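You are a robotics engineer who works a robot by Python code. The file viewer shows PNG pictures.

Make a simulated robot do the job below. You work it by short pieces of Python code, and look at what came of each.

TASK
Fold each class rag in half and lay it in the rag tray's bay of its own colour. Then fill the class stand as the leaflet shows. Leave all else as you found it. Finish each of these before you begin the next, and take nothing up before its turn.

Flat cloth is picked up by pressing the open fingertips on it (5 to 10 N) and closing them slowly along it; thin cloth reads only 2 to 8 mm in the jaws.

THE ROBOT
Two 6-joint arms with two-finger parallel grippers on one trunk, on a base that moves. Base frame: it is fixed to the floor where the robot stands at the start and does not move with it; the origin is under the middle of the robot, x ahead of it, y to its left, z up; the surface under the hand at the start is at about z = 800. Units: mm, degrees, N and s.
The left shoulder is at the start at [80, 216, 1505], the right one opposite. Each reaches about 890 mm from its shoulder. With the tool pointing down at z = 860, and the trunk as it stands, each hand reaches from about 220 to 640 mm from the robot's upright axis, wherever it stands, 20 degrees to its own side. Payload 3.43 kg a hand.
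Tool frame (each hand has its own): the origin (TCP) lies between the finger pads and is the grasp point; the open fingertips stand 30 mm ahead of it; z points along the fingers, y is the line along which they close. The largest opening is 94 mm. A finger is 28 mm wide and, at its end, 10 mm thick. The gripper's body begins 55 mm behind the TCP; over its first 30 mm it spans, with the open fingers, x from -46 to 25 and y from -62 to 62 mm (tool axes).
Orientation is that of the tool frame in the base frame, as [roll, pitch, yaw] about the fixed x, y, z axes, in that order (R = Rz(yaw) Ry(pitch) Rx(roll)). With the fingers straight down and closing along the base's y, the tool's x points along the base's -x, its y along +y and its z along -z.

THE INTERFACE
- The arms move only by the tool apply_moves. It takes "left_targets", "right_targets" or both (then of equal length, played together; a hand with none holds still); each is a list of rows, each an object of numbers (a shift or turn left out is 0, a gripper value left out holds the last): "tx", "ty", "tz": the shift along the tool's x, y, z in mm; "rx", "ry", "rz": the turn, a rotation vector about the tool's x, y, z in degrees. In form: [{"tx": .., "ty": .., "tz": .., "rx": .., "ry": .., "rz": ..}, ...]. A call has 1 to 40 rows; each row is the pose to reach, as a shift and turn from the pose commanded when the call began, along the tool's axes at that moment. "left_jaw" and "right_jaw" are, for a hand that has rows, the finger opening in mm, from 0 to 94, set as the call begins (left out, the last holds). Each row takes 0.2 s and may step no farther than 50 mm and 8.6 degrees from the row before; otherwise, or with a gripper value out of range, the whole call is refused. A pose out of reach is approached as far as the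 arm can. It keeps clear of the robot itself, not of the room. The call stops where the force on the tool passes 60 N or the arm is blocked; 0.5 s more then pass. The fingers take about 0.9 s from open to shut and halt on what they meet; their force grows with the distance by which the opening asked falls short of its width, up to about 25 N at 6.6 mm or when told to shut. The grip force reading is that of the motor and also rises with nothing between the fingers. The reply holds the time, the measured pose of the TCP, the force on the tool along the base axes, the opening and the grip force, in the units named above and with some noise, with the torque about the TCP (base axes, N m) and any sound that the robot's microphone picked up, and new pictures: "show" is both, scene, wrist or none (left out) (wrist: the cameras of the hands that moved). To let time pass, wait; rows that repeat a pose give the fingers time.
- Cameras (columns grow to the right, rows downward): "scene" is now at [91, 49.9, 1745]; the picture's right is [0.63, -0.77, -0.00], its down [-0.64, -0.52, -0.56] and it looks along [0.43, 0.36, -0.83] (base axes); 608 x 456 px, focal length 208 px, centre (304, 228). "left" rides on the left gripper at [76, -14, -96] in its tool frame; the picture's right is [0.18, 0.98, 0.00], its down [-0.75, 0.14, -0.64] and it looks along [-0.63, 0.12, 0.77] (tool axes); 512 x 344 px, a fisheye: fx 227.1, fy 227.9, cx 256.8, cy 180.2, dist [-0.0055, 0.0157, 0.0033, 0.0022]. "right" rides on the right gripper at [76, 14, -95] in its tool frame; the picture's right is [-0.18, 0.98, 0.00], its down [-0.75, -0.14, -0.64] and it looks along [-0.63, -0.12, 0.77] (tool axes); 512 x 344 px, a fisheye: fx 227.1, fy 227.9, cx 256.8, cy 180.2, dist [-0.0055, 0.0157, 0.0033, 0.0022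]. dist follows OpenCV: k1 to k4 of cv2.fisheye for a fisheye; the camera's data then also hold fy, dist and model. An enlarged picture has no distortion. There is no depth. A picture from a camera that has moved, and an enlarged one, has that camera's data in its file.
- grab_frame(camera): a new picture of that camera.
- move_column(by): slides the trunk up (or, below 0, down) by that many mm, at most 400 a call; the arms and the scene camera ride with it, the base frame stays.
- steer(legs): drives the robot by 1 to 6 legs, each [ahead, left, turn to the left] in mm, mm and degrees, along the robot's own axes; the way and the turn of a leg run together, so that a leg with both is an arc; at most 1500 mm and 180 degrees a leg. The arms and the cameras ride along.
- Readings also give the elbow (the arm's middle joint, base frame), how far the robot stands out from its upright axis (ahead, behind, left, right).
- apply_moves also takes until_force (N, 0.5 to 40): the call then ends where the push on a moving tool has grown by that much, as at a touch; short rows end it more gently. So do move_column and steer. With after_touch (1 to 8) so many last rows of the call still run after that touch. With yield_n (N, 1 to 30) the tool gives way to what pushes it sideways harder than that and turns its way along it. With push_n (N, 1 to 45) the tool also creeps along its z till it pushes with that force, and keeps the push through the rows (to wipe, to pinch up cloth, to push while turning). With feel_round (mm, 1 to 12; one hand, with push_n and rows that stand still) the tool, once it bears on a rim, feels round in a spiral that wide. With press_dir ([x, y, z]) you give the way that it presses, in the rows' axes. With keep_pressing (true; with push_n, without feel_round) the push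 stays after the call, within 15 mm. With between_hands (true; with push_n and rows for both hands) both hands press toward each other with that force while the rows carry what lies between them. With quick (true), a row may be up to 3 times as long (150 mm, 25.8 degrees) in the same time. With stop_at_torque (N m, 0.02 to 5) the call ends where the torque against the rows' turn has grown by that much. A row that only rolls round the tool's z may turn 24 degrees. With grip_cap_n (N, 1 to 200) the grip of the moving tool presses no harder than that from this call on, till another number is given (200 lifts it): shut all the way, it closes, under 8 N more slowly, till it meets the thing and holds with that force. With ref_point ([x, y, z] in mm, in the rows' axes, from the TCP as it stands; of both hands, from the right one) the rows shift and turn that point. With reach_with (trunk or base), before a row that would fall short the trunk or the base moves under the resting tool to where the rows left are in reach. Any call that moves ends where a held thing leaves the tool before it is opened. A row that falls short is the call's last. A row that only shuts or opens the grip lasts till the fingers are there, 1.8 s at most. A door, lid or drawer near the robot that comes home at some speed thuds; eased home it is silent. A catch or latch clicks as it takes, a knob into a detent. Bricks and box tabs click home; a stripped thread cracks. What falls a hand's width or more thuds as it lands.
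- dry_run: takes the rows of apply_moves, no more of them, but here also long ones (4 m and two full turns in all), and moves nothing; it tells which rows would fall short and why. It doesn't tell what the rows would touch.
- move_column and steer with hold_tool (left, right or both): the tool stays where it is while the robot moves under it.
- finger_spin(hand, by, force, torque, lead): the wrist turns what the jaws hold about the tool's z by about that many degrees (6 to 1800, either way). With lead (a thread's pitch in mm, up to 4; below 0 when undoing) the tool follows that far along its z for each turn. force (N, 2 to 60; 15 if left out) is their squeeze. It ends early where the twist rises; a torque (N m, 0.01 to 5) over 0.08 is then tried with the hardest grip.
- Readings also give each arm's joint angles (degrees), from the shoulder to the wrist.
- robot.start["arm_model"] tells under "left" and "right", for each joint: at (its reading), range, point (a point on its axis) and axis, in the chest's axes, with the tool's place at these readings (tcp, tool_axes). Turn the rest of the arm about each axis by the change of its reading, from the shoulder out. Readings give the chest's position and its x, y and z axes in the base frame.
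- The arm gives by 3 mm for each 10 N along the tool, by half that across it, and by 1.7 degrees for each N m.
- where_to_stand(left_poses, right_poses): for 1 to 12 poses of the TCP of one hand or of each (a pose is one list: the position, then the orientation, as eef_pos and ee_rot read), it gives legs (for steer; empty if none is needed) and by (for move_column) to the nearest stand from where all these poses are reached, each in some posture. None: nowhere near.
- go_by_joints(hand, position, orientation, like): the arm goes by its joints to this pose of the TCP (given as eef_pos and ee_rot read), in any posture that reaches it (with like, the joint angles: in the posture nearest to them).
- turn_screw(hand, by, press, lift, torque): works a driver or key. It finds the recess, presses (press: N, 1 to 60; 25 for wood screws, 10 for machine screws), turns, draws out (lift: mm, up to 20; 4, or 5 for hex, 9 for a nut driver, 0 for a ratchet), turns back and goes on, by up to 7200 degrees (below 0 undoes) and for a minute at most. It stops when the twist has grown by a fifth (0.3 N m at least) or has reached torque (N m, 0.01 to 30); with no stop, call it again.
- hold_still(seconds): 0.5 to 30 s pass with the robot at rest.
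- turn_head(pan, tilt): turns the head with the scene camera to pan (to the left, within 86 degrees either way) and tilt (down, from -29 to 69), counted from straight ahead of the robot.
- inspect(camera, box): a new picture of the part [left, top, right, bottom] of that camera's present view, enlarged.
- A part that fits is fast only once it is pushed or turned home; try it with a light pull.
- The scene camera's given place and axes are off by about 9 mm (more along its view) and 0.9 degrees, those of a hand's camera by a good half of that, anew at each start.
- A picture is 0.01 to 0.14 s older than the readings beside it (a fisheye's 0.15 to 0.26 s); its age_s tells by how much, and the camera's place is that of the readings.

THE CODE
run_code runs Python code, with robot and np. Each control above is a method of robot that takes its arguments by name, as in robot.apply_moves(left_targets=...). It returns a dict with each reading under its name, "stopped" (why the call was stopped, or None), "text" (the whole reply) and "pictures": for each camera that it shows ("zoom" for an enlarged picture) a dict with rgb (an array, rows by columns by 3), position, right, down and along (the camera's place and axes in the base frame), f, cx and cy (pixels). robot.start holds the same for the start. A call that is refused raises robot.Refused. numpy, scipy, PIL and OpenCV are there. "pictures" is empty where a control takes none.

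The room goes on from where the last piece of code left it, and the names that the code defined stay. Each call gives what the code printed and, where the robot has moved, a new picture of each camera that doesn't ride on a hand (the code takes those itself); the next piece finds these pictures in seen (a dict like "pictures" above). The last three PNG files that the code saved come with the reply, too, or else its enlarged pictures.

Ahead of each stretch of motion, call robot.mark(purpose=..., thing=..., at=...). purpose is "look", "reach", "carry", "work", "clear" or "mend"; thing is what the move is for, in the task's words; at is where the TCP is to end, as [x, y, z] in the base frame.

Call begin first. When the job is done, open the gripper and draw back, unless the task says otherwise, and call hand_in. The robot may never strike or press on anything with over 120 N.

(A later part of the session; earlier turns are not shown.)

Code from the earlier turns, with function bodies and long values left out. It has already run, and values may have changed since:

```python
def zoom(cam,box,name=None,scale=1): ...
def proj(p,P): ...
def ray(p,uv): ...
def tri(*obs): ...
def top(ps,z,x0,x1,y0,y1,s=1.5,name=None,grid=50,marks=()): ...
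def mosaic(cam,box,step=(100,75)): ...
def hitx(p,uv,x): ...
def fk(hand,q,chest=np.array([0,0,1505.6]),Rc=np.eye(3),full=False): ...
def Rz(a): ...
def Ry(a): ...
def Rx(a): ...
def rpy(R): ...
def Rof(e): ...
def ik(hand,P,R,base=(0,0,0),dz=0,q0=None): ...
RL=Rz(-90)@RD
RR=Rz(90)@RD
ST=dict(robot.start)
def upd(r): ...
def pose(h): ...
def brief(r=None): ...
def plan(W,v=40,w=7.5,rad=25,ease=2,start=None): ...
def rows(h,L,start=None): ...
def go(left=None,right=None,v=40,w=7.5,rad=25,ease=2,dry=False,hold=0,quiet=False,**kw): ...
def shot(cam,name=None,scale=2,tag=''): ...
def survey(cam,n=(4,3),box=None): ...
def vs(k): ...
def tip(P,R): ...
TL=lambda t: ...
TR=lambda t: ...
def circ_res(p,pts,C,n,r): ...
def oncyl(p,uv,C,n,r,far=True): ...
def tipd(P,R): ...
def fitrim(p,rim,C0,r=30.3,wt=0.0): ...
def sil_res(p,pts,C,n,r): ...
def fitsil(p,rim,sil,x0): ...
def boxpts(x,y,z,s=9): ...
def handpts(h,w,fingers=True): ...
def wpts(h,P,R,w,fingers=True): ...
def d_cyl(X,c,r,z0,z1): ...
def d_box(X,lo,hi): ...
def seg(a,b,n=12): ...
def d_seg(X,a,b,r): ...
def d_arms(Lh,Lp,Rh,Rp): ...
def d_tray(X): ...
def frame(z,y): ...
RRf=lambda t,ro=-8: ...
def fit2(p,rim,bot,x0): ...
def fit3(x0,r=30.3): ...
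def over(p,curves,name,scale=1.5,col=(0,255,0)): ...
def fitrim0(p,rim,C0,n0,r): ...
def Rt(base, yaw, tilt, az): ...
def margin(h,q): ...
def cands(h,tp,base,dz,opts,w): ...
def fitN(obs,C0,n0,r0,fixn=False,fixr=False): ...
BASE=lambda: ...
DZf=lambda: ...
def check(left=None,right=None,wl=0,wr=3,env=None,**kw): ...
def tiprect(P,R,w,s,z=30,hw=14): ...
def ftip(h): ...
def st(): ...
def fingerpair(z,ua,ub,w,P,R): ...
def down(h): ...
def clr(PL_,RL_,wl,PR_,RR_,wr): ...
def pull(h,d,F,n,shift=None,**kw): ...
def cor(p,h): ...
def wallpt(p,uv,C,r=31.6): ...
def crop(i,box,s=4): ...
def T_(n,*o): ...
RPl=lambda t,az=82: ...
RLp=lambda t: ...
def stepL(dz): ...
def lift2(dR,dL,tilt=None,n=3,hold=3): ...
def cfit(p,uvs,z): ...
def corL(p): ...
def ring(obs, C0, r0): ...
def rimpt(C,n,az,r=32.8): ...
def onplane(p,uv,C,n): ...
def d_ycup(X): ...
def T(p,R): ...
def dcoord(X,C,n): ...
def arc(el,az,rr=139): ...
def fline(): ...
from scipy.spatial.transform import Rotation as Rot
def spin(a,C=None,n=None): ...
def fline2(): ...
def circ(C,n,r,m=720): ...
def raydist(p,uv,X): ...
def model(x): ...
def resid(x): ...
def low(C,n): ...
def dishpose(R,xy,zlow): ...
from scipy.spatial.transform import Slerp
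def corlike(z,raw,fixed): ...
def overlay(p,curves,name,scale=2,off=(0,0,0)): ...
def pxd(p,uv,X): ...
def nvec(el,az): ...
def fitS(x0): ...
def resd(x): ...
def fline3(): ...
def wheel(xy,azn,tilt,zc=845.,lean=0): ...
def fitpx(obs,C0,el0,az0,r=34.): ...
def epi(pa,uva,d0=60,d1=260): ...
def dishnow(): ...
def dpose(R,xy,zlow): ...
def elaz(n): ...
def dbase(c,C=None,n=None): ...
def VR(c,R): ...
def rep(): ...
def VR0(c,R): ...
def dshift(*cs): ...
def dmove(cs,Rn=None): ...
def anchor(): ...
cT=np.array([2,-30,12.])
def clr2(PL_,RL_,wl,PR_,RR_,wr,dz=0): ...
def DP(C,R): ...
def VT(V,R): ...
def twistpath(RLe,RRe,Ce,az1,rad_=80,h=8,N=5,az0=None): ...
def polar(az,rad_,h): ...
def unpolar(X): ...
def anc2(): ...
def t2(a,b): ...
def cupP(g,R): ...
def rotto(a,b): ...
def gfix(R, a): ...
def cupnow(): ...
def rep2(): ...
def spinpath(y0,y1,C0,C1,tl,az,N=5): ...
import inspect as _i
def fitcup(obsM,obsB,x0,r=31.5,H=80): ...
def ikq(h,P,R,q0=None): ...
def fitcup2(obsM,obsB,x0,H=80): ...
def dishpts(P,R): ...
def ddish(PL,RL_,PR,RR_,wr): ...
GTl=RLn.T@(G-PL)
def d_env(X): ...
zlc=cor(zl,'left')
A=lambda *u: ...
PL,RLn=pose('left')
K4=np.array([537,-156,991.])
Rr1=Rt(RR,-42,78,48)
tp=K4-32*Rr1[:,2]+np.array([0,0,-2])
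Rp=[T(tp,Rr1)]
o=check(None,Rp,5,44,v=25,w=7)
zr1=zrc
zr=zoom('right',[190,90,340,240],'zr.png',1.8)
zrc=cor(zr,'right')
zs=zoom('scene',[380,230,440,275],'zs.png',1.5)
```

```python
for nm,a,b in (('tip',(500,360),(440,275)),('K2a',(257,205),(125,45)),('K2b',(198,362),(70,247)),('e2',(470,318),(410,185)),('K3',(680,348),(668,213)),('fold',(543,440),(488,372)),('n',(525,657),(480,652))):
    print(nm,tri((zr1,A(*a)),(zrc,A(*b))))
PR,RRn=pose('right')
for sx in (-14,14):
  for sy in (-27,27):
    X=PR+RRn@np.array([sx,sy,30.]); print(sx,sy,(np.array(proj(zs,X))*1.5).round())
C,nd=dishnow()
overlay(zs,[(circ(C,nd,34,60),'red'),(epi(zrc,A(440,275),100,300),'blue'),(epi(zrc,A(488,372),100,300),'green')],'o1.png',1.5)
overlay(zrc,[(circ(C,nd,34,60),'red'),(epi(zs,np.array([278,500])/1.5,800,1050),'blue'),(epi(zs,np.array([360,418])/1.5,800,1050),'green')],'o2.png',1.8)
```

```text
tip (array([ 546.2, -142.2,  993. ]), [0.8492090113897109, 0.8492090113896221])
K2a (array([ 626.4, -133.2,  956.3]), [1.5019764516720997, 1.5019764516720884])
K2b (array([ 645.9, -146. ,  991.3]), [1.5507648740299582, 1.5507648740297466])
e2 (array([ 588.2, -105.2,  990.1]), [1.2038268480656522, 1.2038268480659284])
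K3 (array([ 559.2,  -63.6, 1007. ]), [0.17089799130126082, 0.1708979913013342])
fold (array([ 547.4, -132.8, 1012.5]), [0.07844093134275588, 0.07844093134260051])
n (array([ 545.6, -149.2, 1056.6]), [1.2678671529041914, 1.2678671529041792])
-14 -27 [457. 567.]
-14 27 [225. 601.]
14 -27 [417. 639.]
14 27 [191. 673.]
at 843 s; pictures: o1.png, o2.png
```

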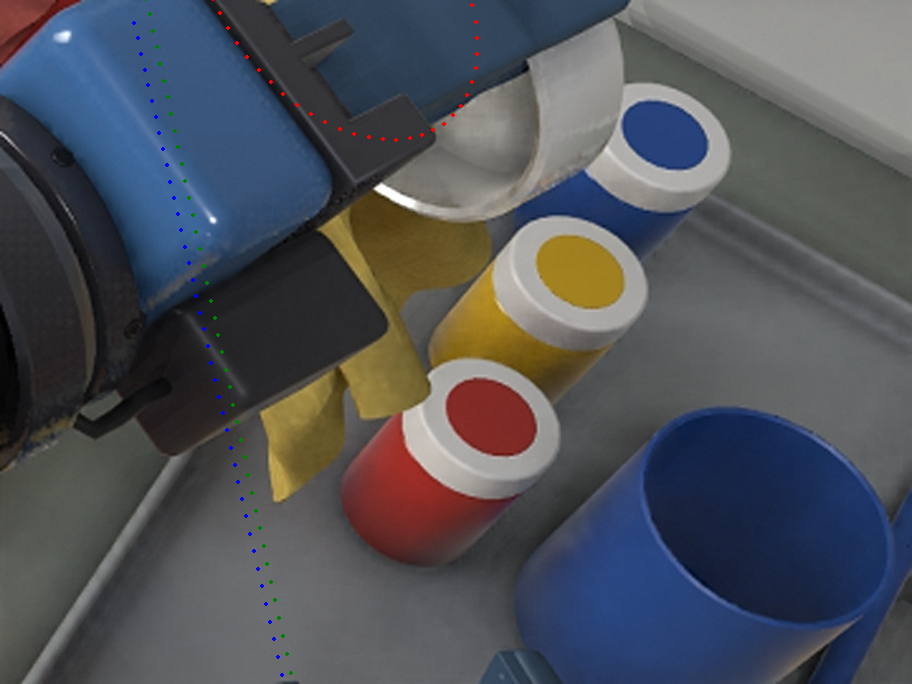

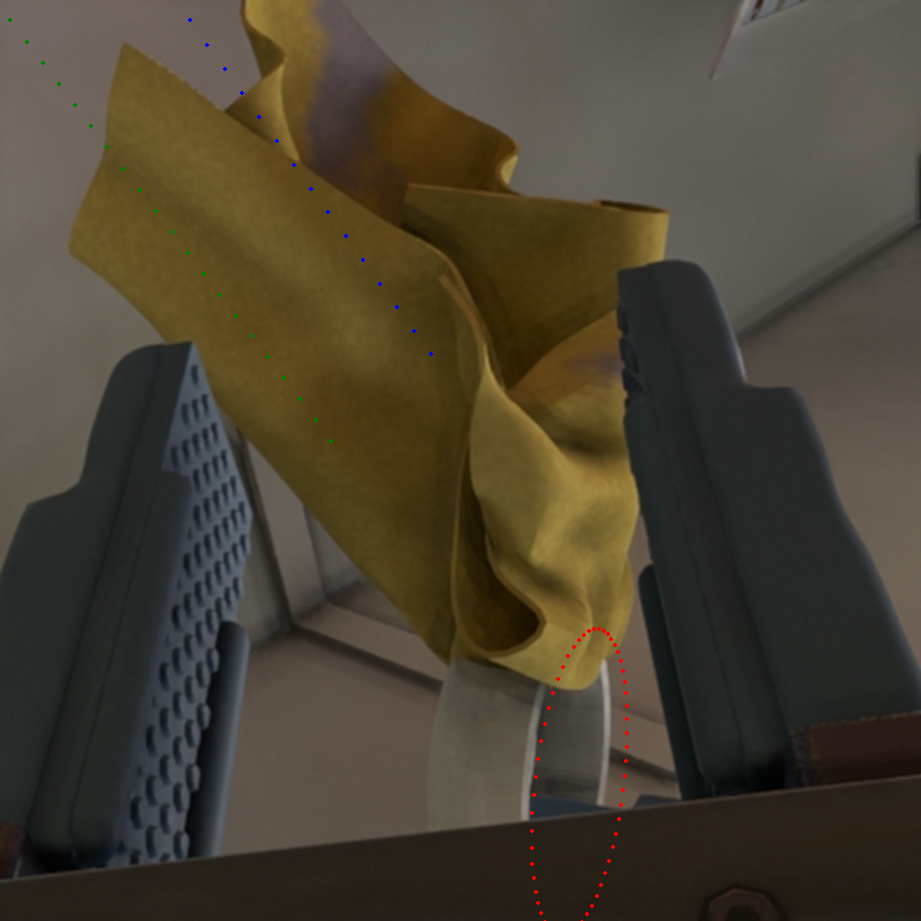

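```python
Xs,er=tri((zrc,A(440,275)),(zs,np.array([278-68,500-78])/1.5)); print(Xs,er)
K4=np.array([546,-142,993.])
PR,RRn=pose('right')
tp=K4+14*RRn[:,2]+np.array([0,0,3])
robot.mark(purpose='mend',thing='corner of the yellow rag',at=[float(x) for x in T(tp,RRn)[0]])
r=go(None,[T(tp,RRn)],v=16,w=7,right_jaw=26,quiet=True); st()
zr=zoom('right',[200,110,330,240],'zr.png',1.8); zrc=cor(zr,'right')
zs=zoom('scene',[380,230,440,275],'zs.png',1.5)
```

```text
[ 547.  -138.3  993.5] [1.573273155121757, 1.5732731551218675]
t 844.8 None | L tip [ 579.4 -119.2 1151. ] F [0.4, 0.7, -0.9] w 5.7 | R tip [ 557.1 -133.8  993.8] F [0.4, -0.5, 0.1] w 26.7
at 845 s; pictures: scene, zr.png, zs.png
```

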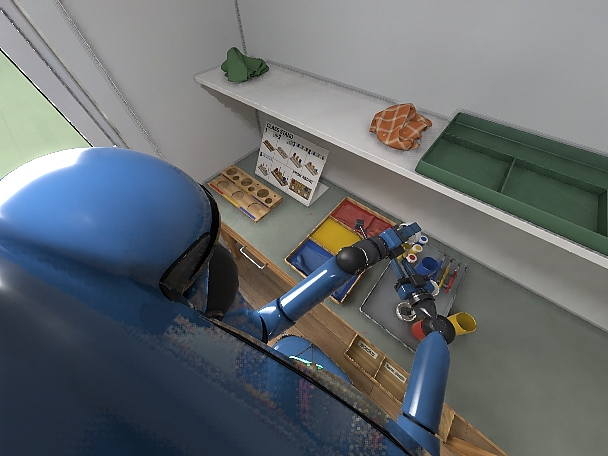

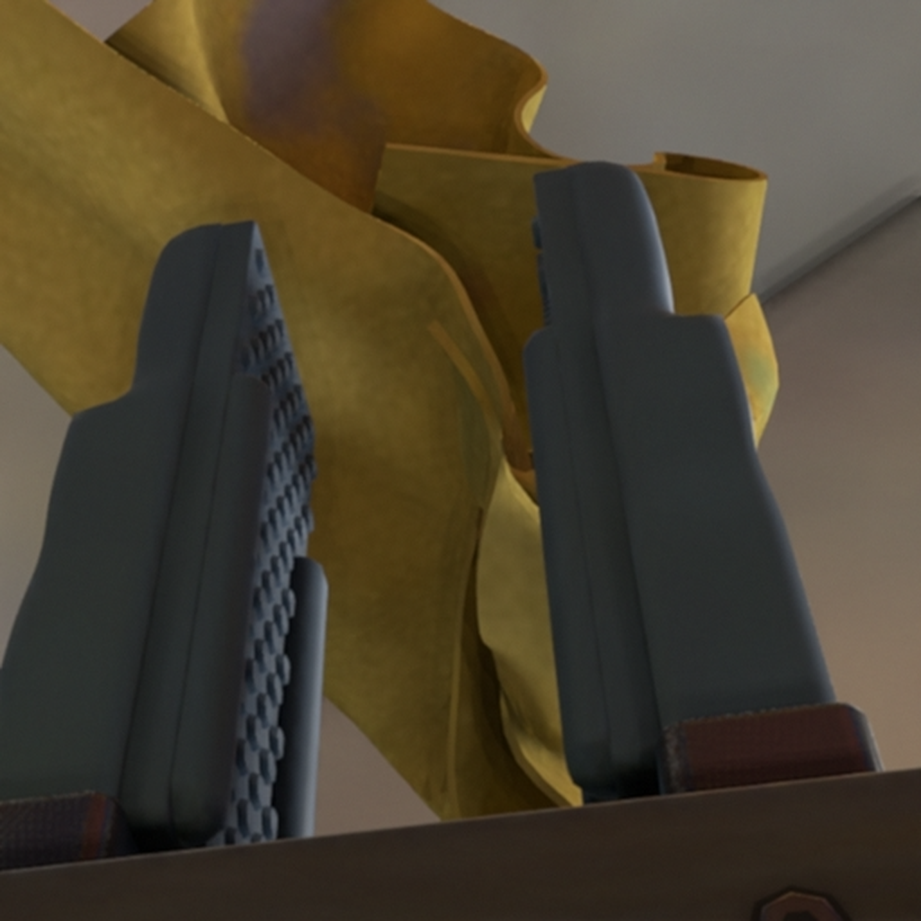

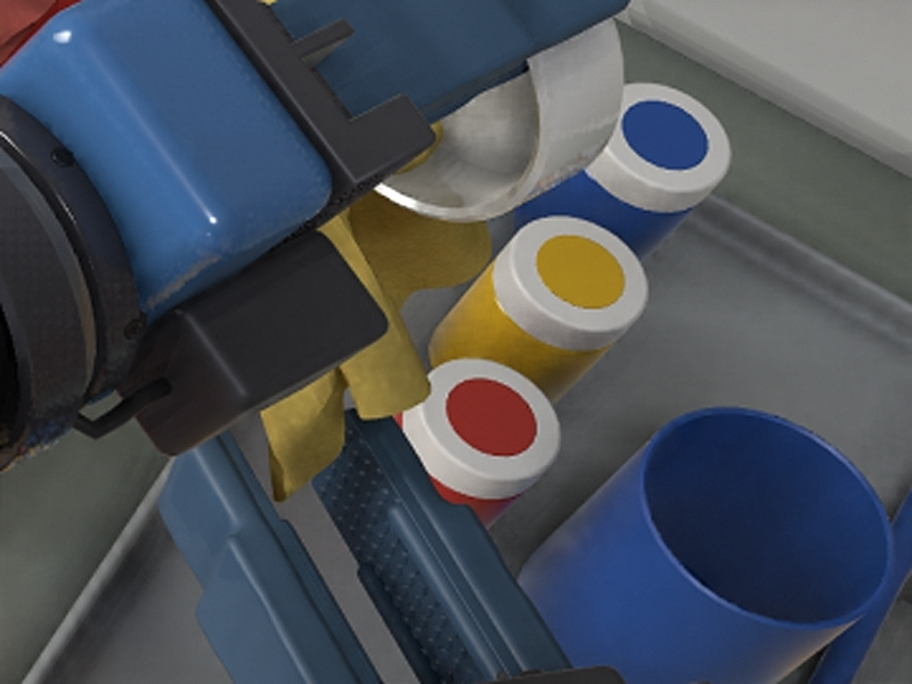

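```python
r=upd(robot.apply_moves(right_targets=[{'tz':3.}],right_jaw=0,grip_cap_n=20)); st(); print(r['right_grip_force'])
zr=zoom('right',[200,110,330,240],'zr.png',1.8); zs=zoom('scene',[380,230,440,275],'zs.png',1.5)
```

```text
t 845.9 None | L tip [ 579.3 -119.3 1151.2] F [-0.1, 0.8, -1.3] w 5.7 | R tip [ 558.8 -130.   993.5] F [0.1, -0.7, 0.1] w 2.0
25.2
at 846 s; pictures: scene, zr.png, zs.png
```

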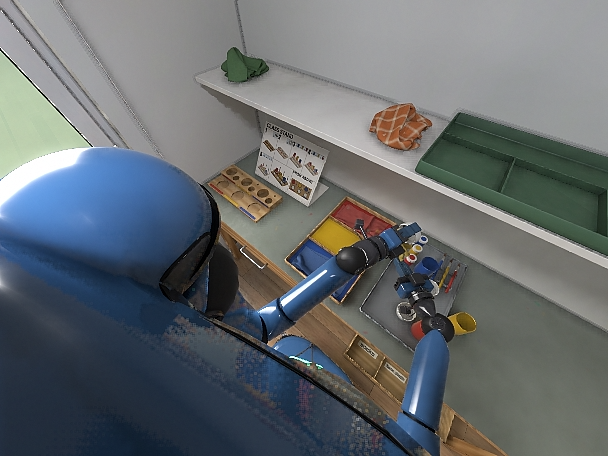

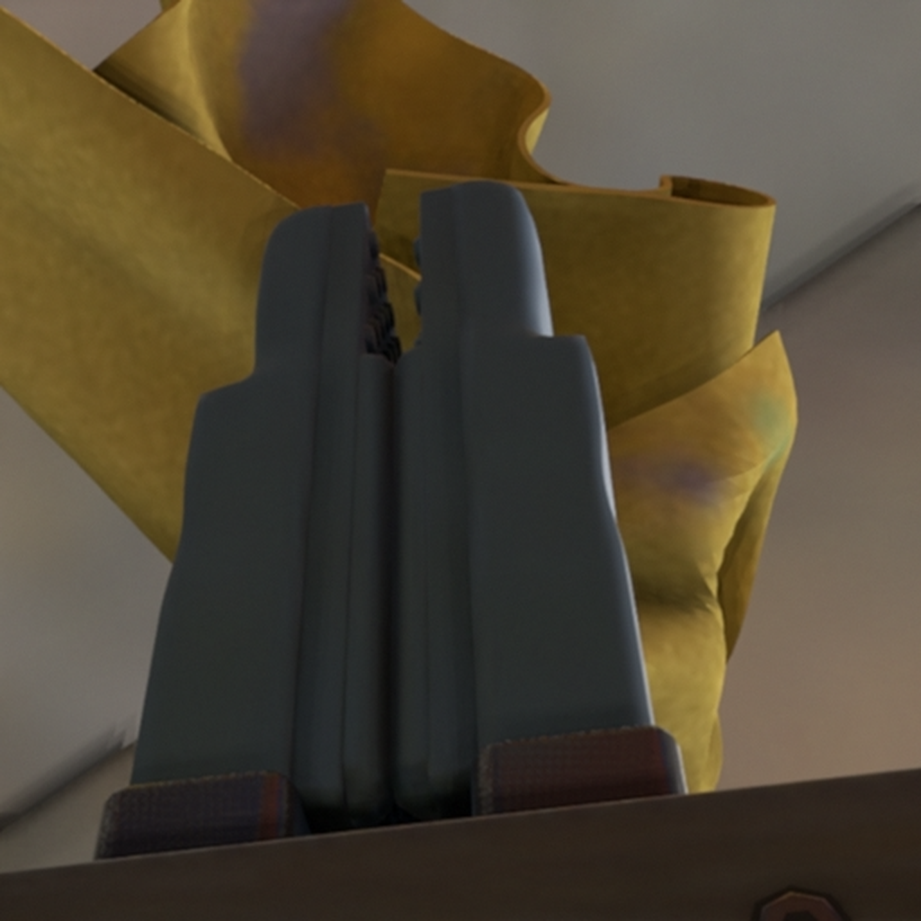

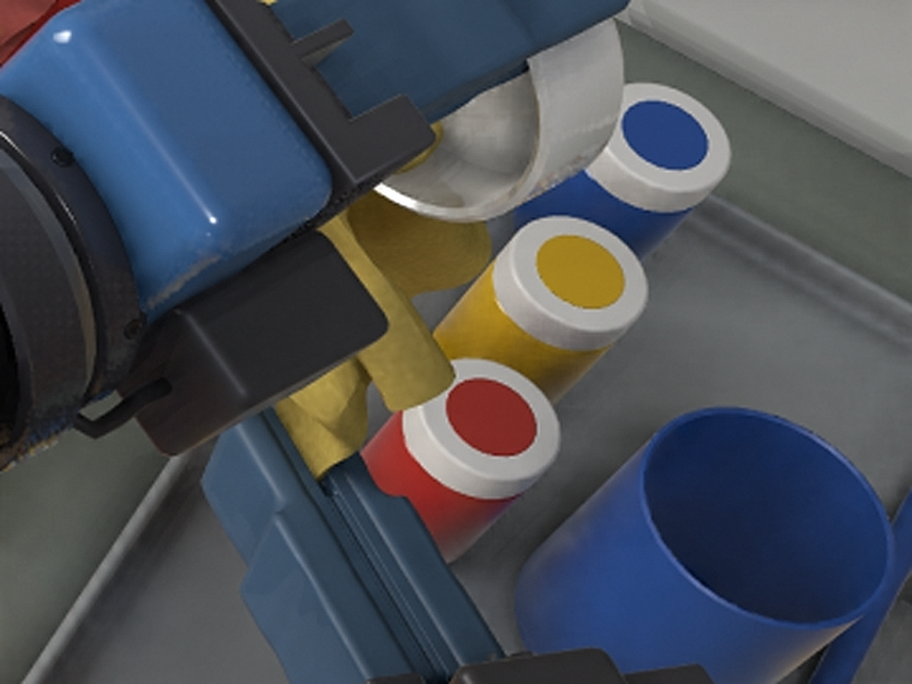

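```python
KT=np.array([-2,0,16.])
PL,RLn=pose('left'); PR,RRn=pose('right'); G0=PL+RLn@GTl; K0=PR+RRn@KT
def cfg(Gn,al,laz,off,side,L,raz,rtl):
    Rl=Rt(RL,laz-8,90+al,laz); d=Rl@(Rx(0)@np.array([-np.sin(np.radians(side)),-np.sin(np.radians(off)),-np.cos(np.radians(off))])); d/=np.linalg.norm(d)
    K=Gn+L*d; Rr=Rt(RR,raz-90,rtl,raz); return (Gn-Rl@GTl,Rl),(K-Rr@KT,Rr),d
for Gn in [(530,-110,1240),(520,-100,1255)]:
  for al in (20,32):
    for raz,rtl in ((60,80),(72,80),(72,60)):
      a,b,d=cfg(np.array(Gn,float),al,-20,22,8,120,raz,rtl)
      print(Gn,al,raz,rtl,(b[0]+b[1]@KT).round(),clr(*a,5,*b,2),ikq('right',*b)[0][5])
```

```text
(530, -110, 1240) 20 60 80 [ 444.  -90. 1159.] {'ik': (0, 0), 'elbow': (136, 131), 'env': (80, 155), 'arms': 18, 'zmin': (1166, 1081)} -57.0
(530, -110, 1240) 20 72 80 [ 444.  -90. 1159.] {'ik': (0, 0), 'elbow': (136, 125), 'env': (80, 139), 'arms': 19, 'zmin': (1166, 1081)} -70.0
(530, -110, 1240) 20 72 60 [ 444.  -90. 1159.] {'ik': (0, 0), 'elbow': (136, 130), 'env': (80, 125), 'arms': 4, 'zmin': (1166, 1124)} -91.0
(530, -110, 1240) 32 60 80 [ 462.  -96. 1142.] {'ik': (0, 0), 'elbow': (128, 126), 'env': (89, 149), 'arms': 14, 'zmin': (1115, 1064)} -57.0
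(530, -110, 1240) 32 72 80 [ 462.  -96. 1142.] {'ik': (0, 0), 'elbow': (128, 121), 'env': (89, 135), 'arms': 15, 'zmin': (1115, 1064)} -70.0
(530, -110, 1240) 32 72 60 [ 462.  -96. 1142.] {'ik': (0, 0), 'elbow': (128, 126), 'env': (89, 117), 'arms': 5, 'zmin': (1115, 1107)} -89.0
(520, -100, 1255) 20 60 80 [ 434.  -80. 1174.] {'ik': (0, 0), 'elbow': (140, 134), 'env': (90, 157), 'arms': 18, 'zmin': (1181, 1096)} -58.0
(520, -100, 1255) 20 72 80 [ 434.  -80. 1174.] {'ik': (0, 0), 'elbow': (140, 128), 'env': (90, 141), 'arms': 19, 'zmin': (1181, 1096)} -70.0
(520, -100, 1255) 20 72 60 [ 434.  -80. 1174.] {'ik': (0, 0), 'elbow': (140, 133), 'env': (90, 129), 'arms': 4, 'zmin': (1181, 1139)} -92.0
(520, -100, 1255) 32 60 80 [ 452.  -86. 1157.] {'ik': (0, 0), 'elbow': (132, 129), 'env': (99, 149), 'arms': 14, 'zmin': (1130, 1079)} -57.0
(520, -100, 1255) 32 72 80 [ 452.  -86. 1157.] {'ik': (0, 0), 'elbow': (132, 124), 'env': (99, 134), 'arms': 15, 'zmin': (1130, 1079)} -70.0
(520, -100, 1255) 32 72 60 [ 452.  -86. 1157.] {'ik': (0, 0), 'elbow': (132, 129), 'env': (99, 119), 'arms': 5, 'zmin': (1130, 1122)} -90.0
at 846 s; pictures: none, as the robot has not moved
```

```python
Gn=np.array([522,-105,1250.])
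a,b,ud=cfg(Gn,28,-20,26,10,118,66,88); K1=b[0]+b[1]@KT; print(K1,ud)
sl=Slerp([0,1],Rot.from_matrix([RLn,a[1]])); sr=Slerp([0,1],Rot.from_matrix([RRn,b[1]]))
u0=(K0-G0)/np.linalg.norm(K0-G0); L0=np.linalg.norm(K0-G0)
Lp=[];Rp=[]
for s in (0.25,0.5,0.75,1):
    Gs=G0+(Gn-G0)*s; u=u0+(ud-u0)*s; u/=np.linalg.norm(u); Ks=Gs+u*(L0+(118-L0)*s)
    Rl=sl(s).as_matrix(); Rr=sr(s).as_matrix(); Lp.append((Gs-Rl@GTl,Rl)); Rp.append((Ks-Rr@KT,Rr))
o=check(Lp,Rp,5,2,v=20,w=6,rad=10)
assert o[:,3:].min()>-1 and o[:,2].min()>12 and o[:,:2].min()>15
robot.mark(purpose='mend',thing='yellow rag caught in the dish',at=[float(x) for x in Lp[-1][0]])
r=go(Lp,Rp,v=20,w=6,rad=10)
pr=shot('right','r.png',2); pl=shot('left','l.png',2)
```

```text
[ 454.4  -94.1 1153.9] [-0.6  0.1 -0.8]
rows 11 min envL,envR,arms,-ikL,-ikR [66. 77. 24. -0. -0.] at [ 4  0 10  4  6]
t 848.7 stopped: None chest [  -0.1 -150.  1422.2]
  left [ 471.2 -100.  1286.2] [61.9 -7.2 73.8] F [-0.1  0.  -1.7] w 5.7 g 23.1 q [-25. -13. 134. -58.  -5. -43.]
  right [ 447.2 -110.8 1151.5] [-178.8   88.  -112.2] F [ 0.   0.1 -0.6] w 2.0 g 24.8 q [-13.  -8. 123.  70. -58. -59.]
  > left joints allow a turn about the tool's z of: [140.0, -220.0]
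  > right joints allow a turn about the tool's z of: [230.0, -110.0]
at 849 s; pictures: scene, r.png, l.png
```

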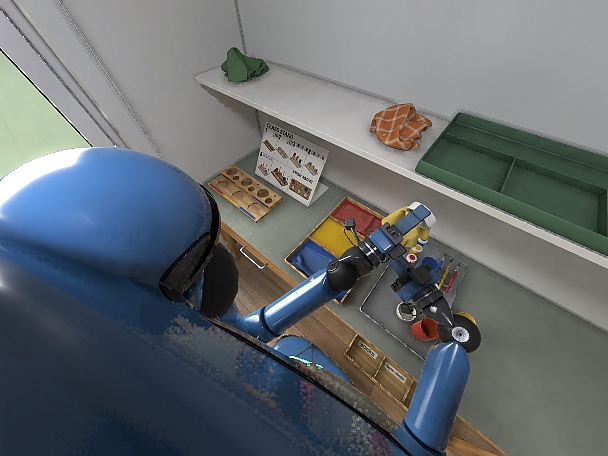

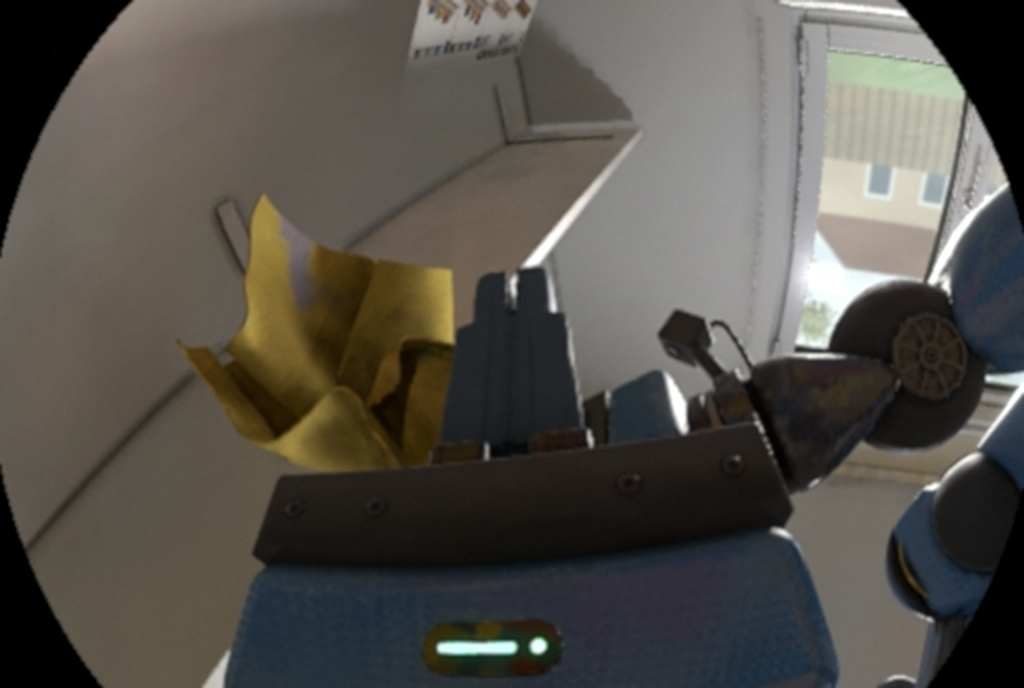

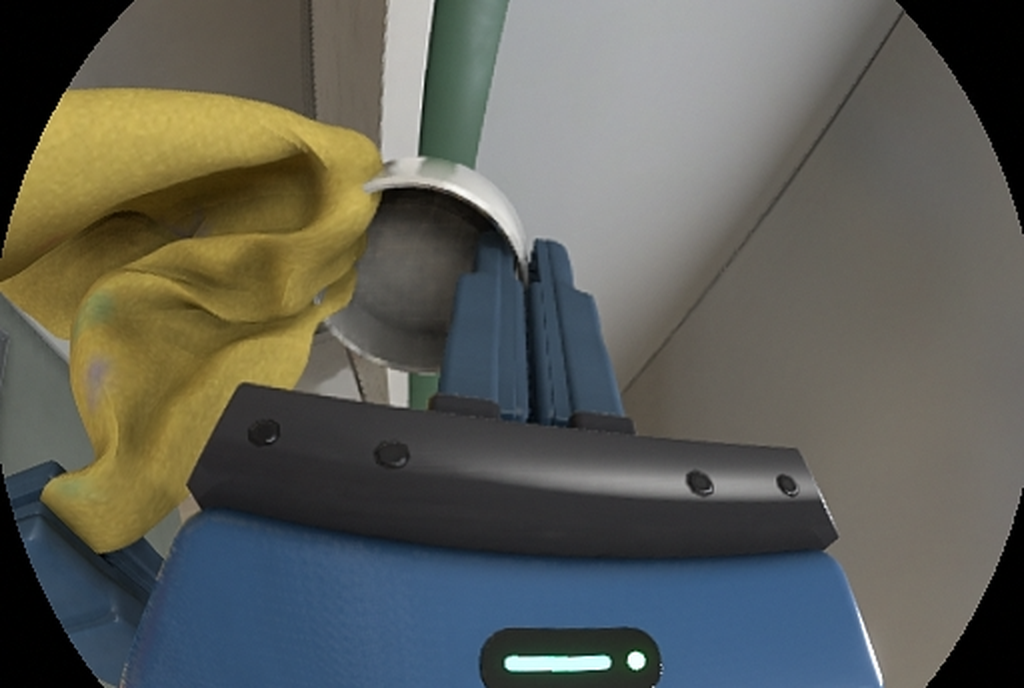

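```python
PL,RLn=pose('left'); PR,RRn=pose('right')
Lp=[(PL-ud*28,RLn)]; Rp=[(PR+ud*22,RRn)]
o=check(Lp,Rp,5,2,v=4,w=6)
assert o[:,3:].min()>-1 and o[:,2].min()>12 and o[:,:2].min()>15
robot.mark(purpose='mend',thing='yellow rag caught in the dish',at=[float(x) for x in Rp[-1][0]])
r=go(Lp,Rp,v=3,w=6,ease=1,until_force=5)
pl=shot('left','l.png',2); zl=zoom('left',[120,50,240,170],'zl.png',1.8)
PL,RLn=pose('left'); PR,RRn=pose('right'); print(np.linalg.norm(PL+RLn@GTl-PR-RRn@KT))
```

```text
rows 9 min envL,envR,arms,-ikL,-ikR [ 78. 149.  25.  -0.  -0.] at [8 0 0 8 5]
t 851.5 stopped: stopped in row 9 (left hand): the force on the tool changed by as much as was asked; the commanded pose now lies on the row's line, as far along as the tool got chest [  -0.2 -149.8 1422.2]
  left [ 480.8 -100.6 1300. ] [62.2 -7.1 74. ] F [-1.8  0.9 -2.8] w 5.6 g 23.2 q [-25. -11. 135. -36.  -8. -65.]
  right [ 440.9 -109.3 1143.5] [ 179.7   88.2 -114.1] F [ 1.9 -0.7  2.6] w 2.1 g 24.9 q [-14.  -9. 122.  71. -57. -60.]
  > left joints allow a turn about the tool's z of: [110.0, -240.0]
  > right joints allow a turn about the tool's z of: [230.0, -110.0]
  > stopped in row 9 (left hand): the force on the tool changed by as much as was asked; the commanded pose now lies on the row's line, as far along as the tool got
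145.19784994080433
at 852 s; pictures: scene, l.png, zl.png
```

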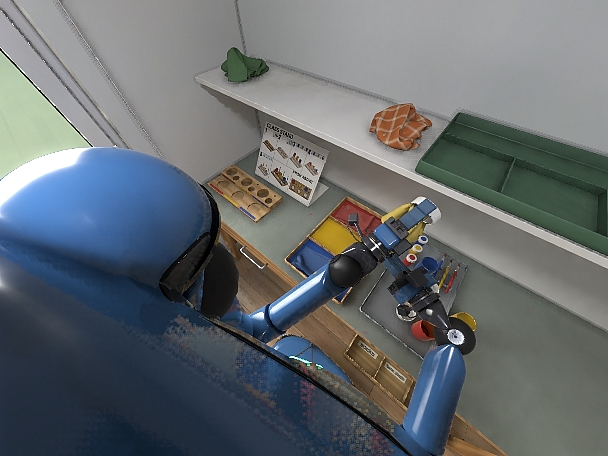

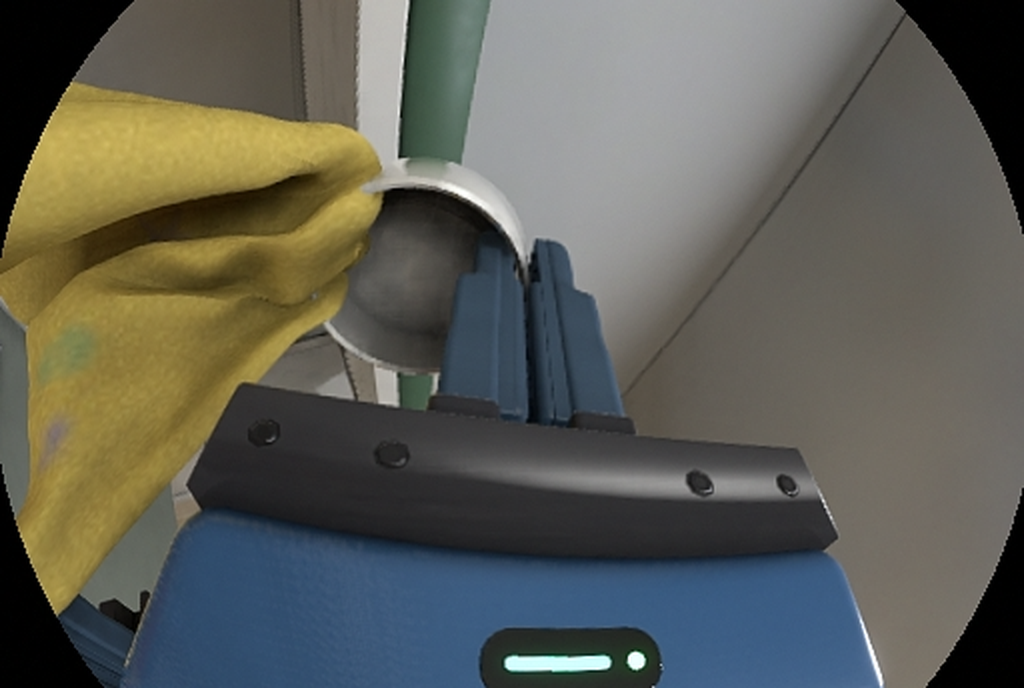

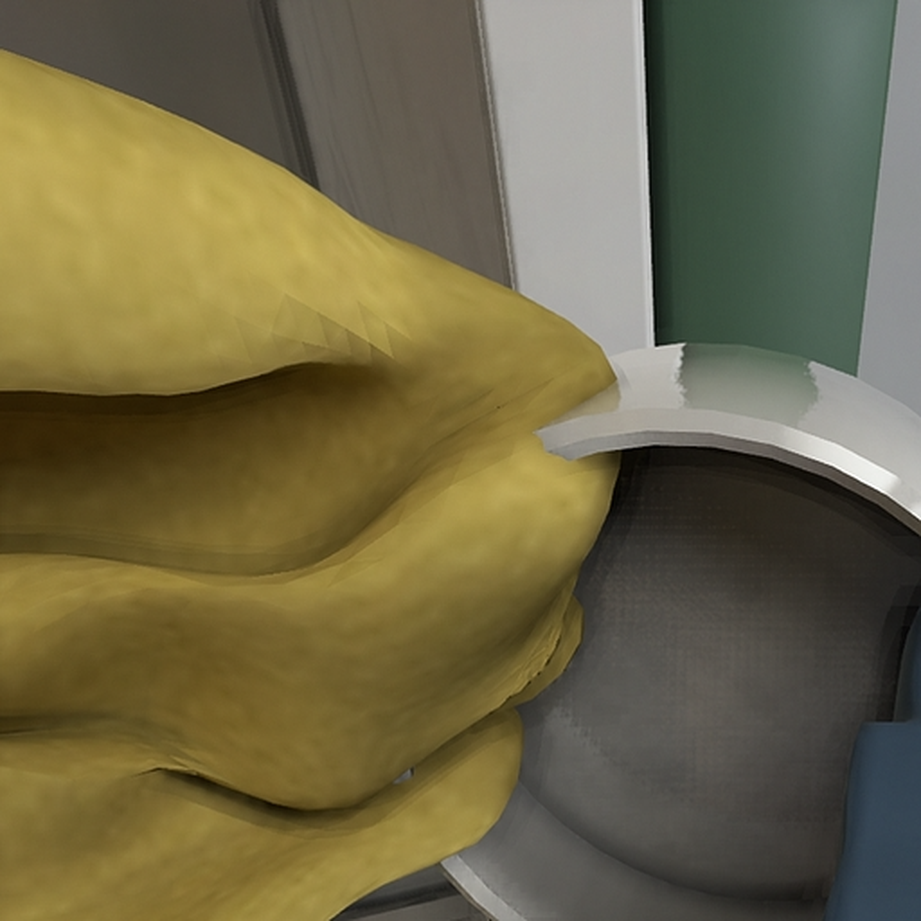

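```python
zs=zoom('scene',[385,180,465,240],'zs.png',1.5)
pr=shot('right','r.png',2)
zl=zoom('left',[150,60,210,120],'zl.png',1.8)
C,nd=dishnow(); print(C,nd, np.array(proj(pr,C)))
```

```text
[ 505.7 -103.  1279.5] [-0.8  0.3 -0.5] [229.5 263.2]
at 853 s; pictures: zs.png, r.png, zl.png
```

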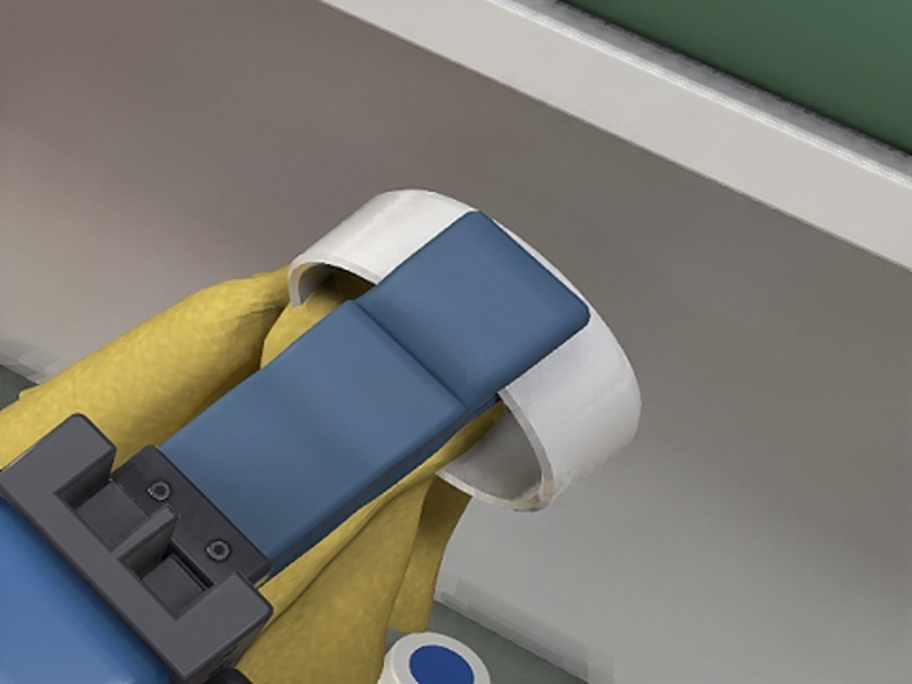

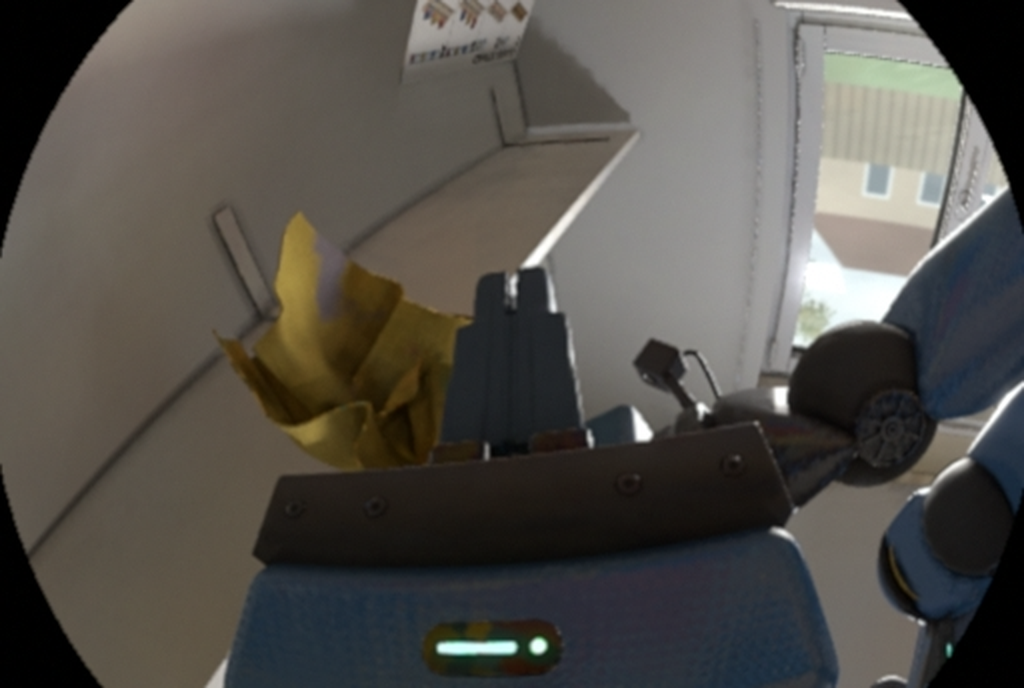

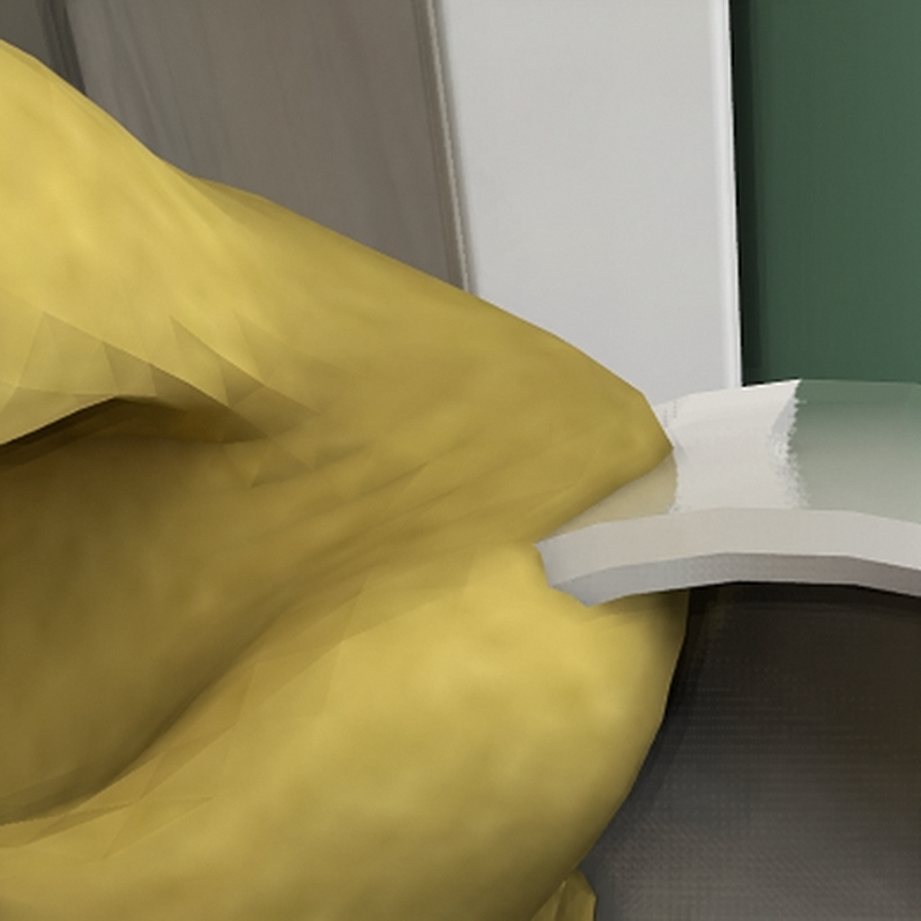

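```python
PL,RLn=pose('left'); PR,RRn=pose('right'); G0=PL+RLn@GTl; K0=PR+RRn@KT
print('K in left tool, from G',RLn.T@(K0-G0))
def Kat(off,side,L,PL,RLn):
    d=np.array([-np.tan(np.radians(side)),-np.tan(np.radians(off)),-1.]); d/=np.linalg.norm(d); return PL+RLn@GTl+L*(RLn@d)
for off,side in ((14,16),(10,18),(6,20),(2,24),(-4,28)):
    K=Kat(off,side,143,PL,RLn); 
    print(off,side,K.round(),[clr(PL,RLn,5,K-R_@KT,R_,2)['arms'] for R_ in (RRn,Rt(RR,-24,100,66),Rt(RR,-35,100,55),Rt(RR,-15,100,75))])
```

```text
K in left tool, from G [ -25.2  -62.9 -128.4]
14 16 [ 425. -105. 1167.] [22, 23, 22, 22]
10 18 [ 419. -110. 1175.] [16, 14, 15, 12]
6 20 [ 413. -114. 1183.] [8, 7, 7, 8]
2 24 [ 409. -124. 1191.] [13, 15, 13, 16]
-4 28 [ 404. -134. 1204.] [15, 13, 14, 12]
at 853 s; pictures: none, as the robot has not moved
```

```python
K1=Kat(7,22,140,PL,RLn); K2=Kat(7,22,175,PL,RLn); Km=Kat(17,18,140,PL,RLn)
Rp=[(Km-RRn@KT,RRn),(K1-RRn@KT,RRn)]
o=check(None,Rp+[(K2-RRn@KT,RRn)],5,2,v=10,w=6,rad=4)
assert o[:,3:].min()>-1 and o[:,2].min()>10
robot.mark(purpose='mend',thing='yellow rag caught in the dish',at=[float(x) for x in K2-RRn@KT])
r=go(None,Rp,v=12,w=6,rad=6,ease=1,quiet=True); st()
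r=go(None,[(K2-RRn@KT,RRn)],v=3,w=6,ease=0,until_force=8,quiet=True); st()
pl=shot('left','l.png',2); zl=zoom('left',[120,50,240,170],'zl.png',1.8)
PL,RLn=pose('left'); PR,RRn=pose('right'); print(np.linalg.norm(PL+RLn@GTl-PR-RRn@KT), RLn.T@np.array(ST['left_wrist_force']))
```

```text
rows 11 min envL,envR,arms,-ikL,-ikR [ 84. 159.  12.  -0.  -0.] at [0 0 6 0 0]
t 854.7 None | L tip [ 505.6 -109.8 1314. ] F [-2.6, 0.4, -2.0] w 5.6 | R tip [ 422.3 -106.2 1180.3] F [2.3, 0.3, 0.2] w 2.1
t 857.4 stopped in row 11 (right hand): the force on the tool changed by as much as was asked; the commanded pose now lies on the row's line, as far along as the tool got | L tip [ 500.5 -113.1 1307.9] F [-6.9, 0.5, -3.6] w 6.2 | R tip [ 405.4 -106.5 1166.7] F [6.1, -0.8, 2.4] w 2.1
152.17466385854718 [-1.9 -0.1 -7.6]
at 858 s; pictures: scene, l.png, zl.png
```

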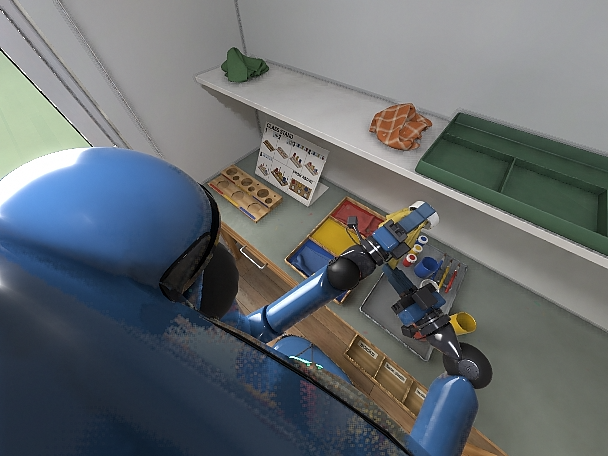

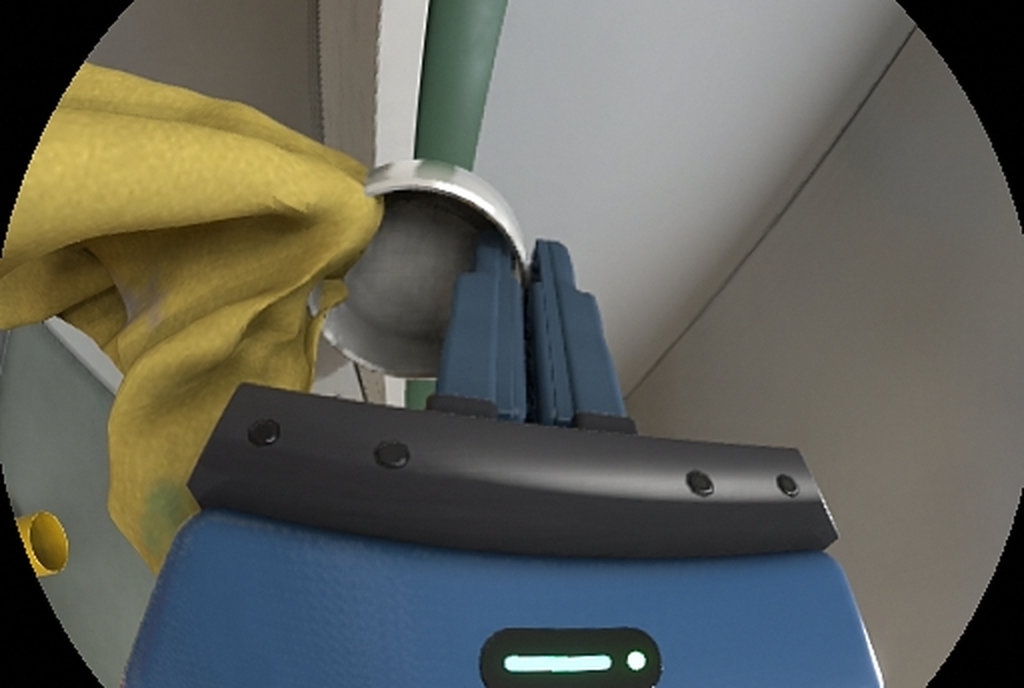

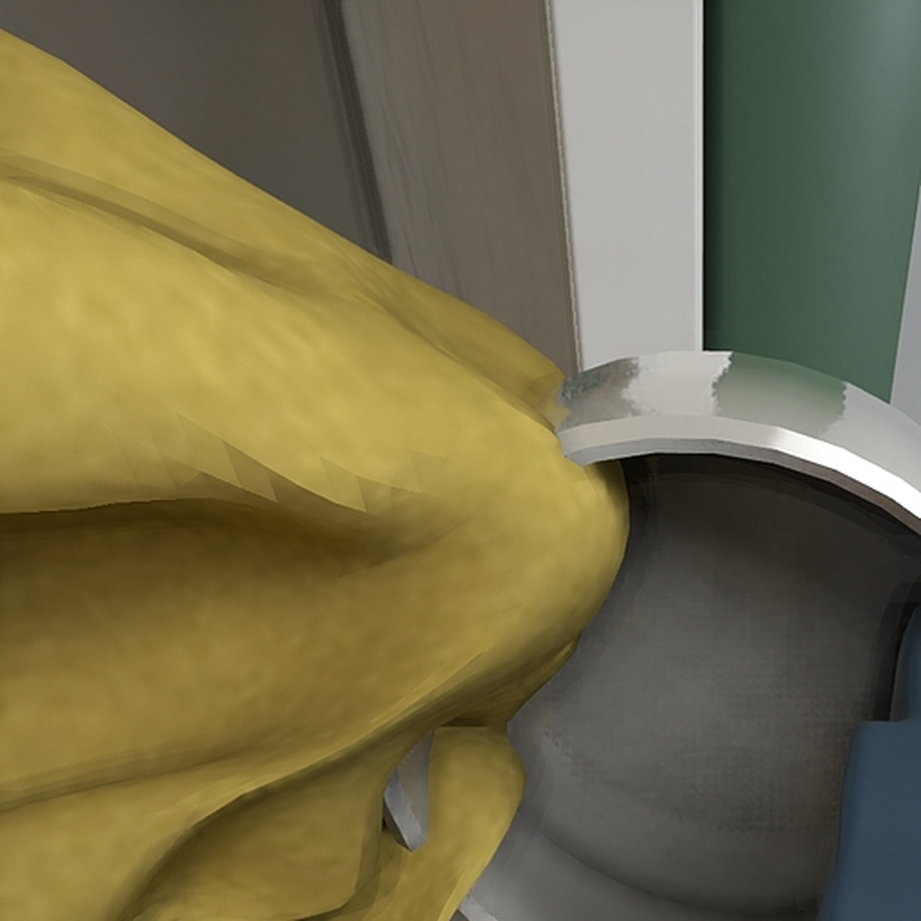

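```python
def loa():
    r=upd(robot.hold_still(seconds=0.6)); PL,RLn=pose('left'); PR,RRn=pose('right')
    FL=np.array(r['left_mean force']); FR=np.array(r['right_mean force']); ML=np.array(r['left_ft_torque'])*1000
    K=RLn.T@(PR+RRn@KT-PL)-cT; f=RLn.T@(-FR+np.array([0,0,-0.1])); fl=RLn.T@(FL+np.array([0,0,0.7])); m=RLn.T@ML
    print('FL',FL,'FR',FR,'f(left tool)',f.round(1),fl.round(1),'M',m.round(),'K rel rim centre',K.round(),'w',r['left_gripper_width'],r['right_gripper_width'])
    fm=(f+fl)/2
    if abs(fm[2])>1:
        X=K+fm*(20-K[2])/fm[2]; print(' line meets floor plane at',X.round(),'r',np.hypot(X[0],X[1]).round())
        p0=np.cross(fl,m)/(fl@fl)-cT; X=p0+fl*(20-p0[2])/fl[2]; print(' by torque',X.round(),'r',np.hypot(X[0],X[1]).round())
loa()
zl=zoom('left',[140,110,200,170],'zl.png',1.8); zlc=cor(zl,'left')
zs=zoom('scene',[385,190,445,235],'zs.png',1.5)
C,nd=dishnow(); PL,RLn=pose('left')
overlay(zlc,[(circ(C,nd,34,90),'red'),(circ(C-18*nd,nd,31.6,90),'cyan')],'o1.png',1.8)
```

```text
FL [-6.4  0.1 -3. ] FR [6.9 0.2 3. ] f(left tool) [-2.5  0.4 -7.1] [-2.   0.9 -6.5] M [ 434. -126. -134.] K rel rim centre [ -54.  -47. -125.] w 6.2 2.1
 line meets floor plane at [ -6. -60.  20.] r 61.0
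 by torque [-11. -41.  20.] r 42.0
at 860 s; pictures: scene, zl.png, zs.png, o1.png
```

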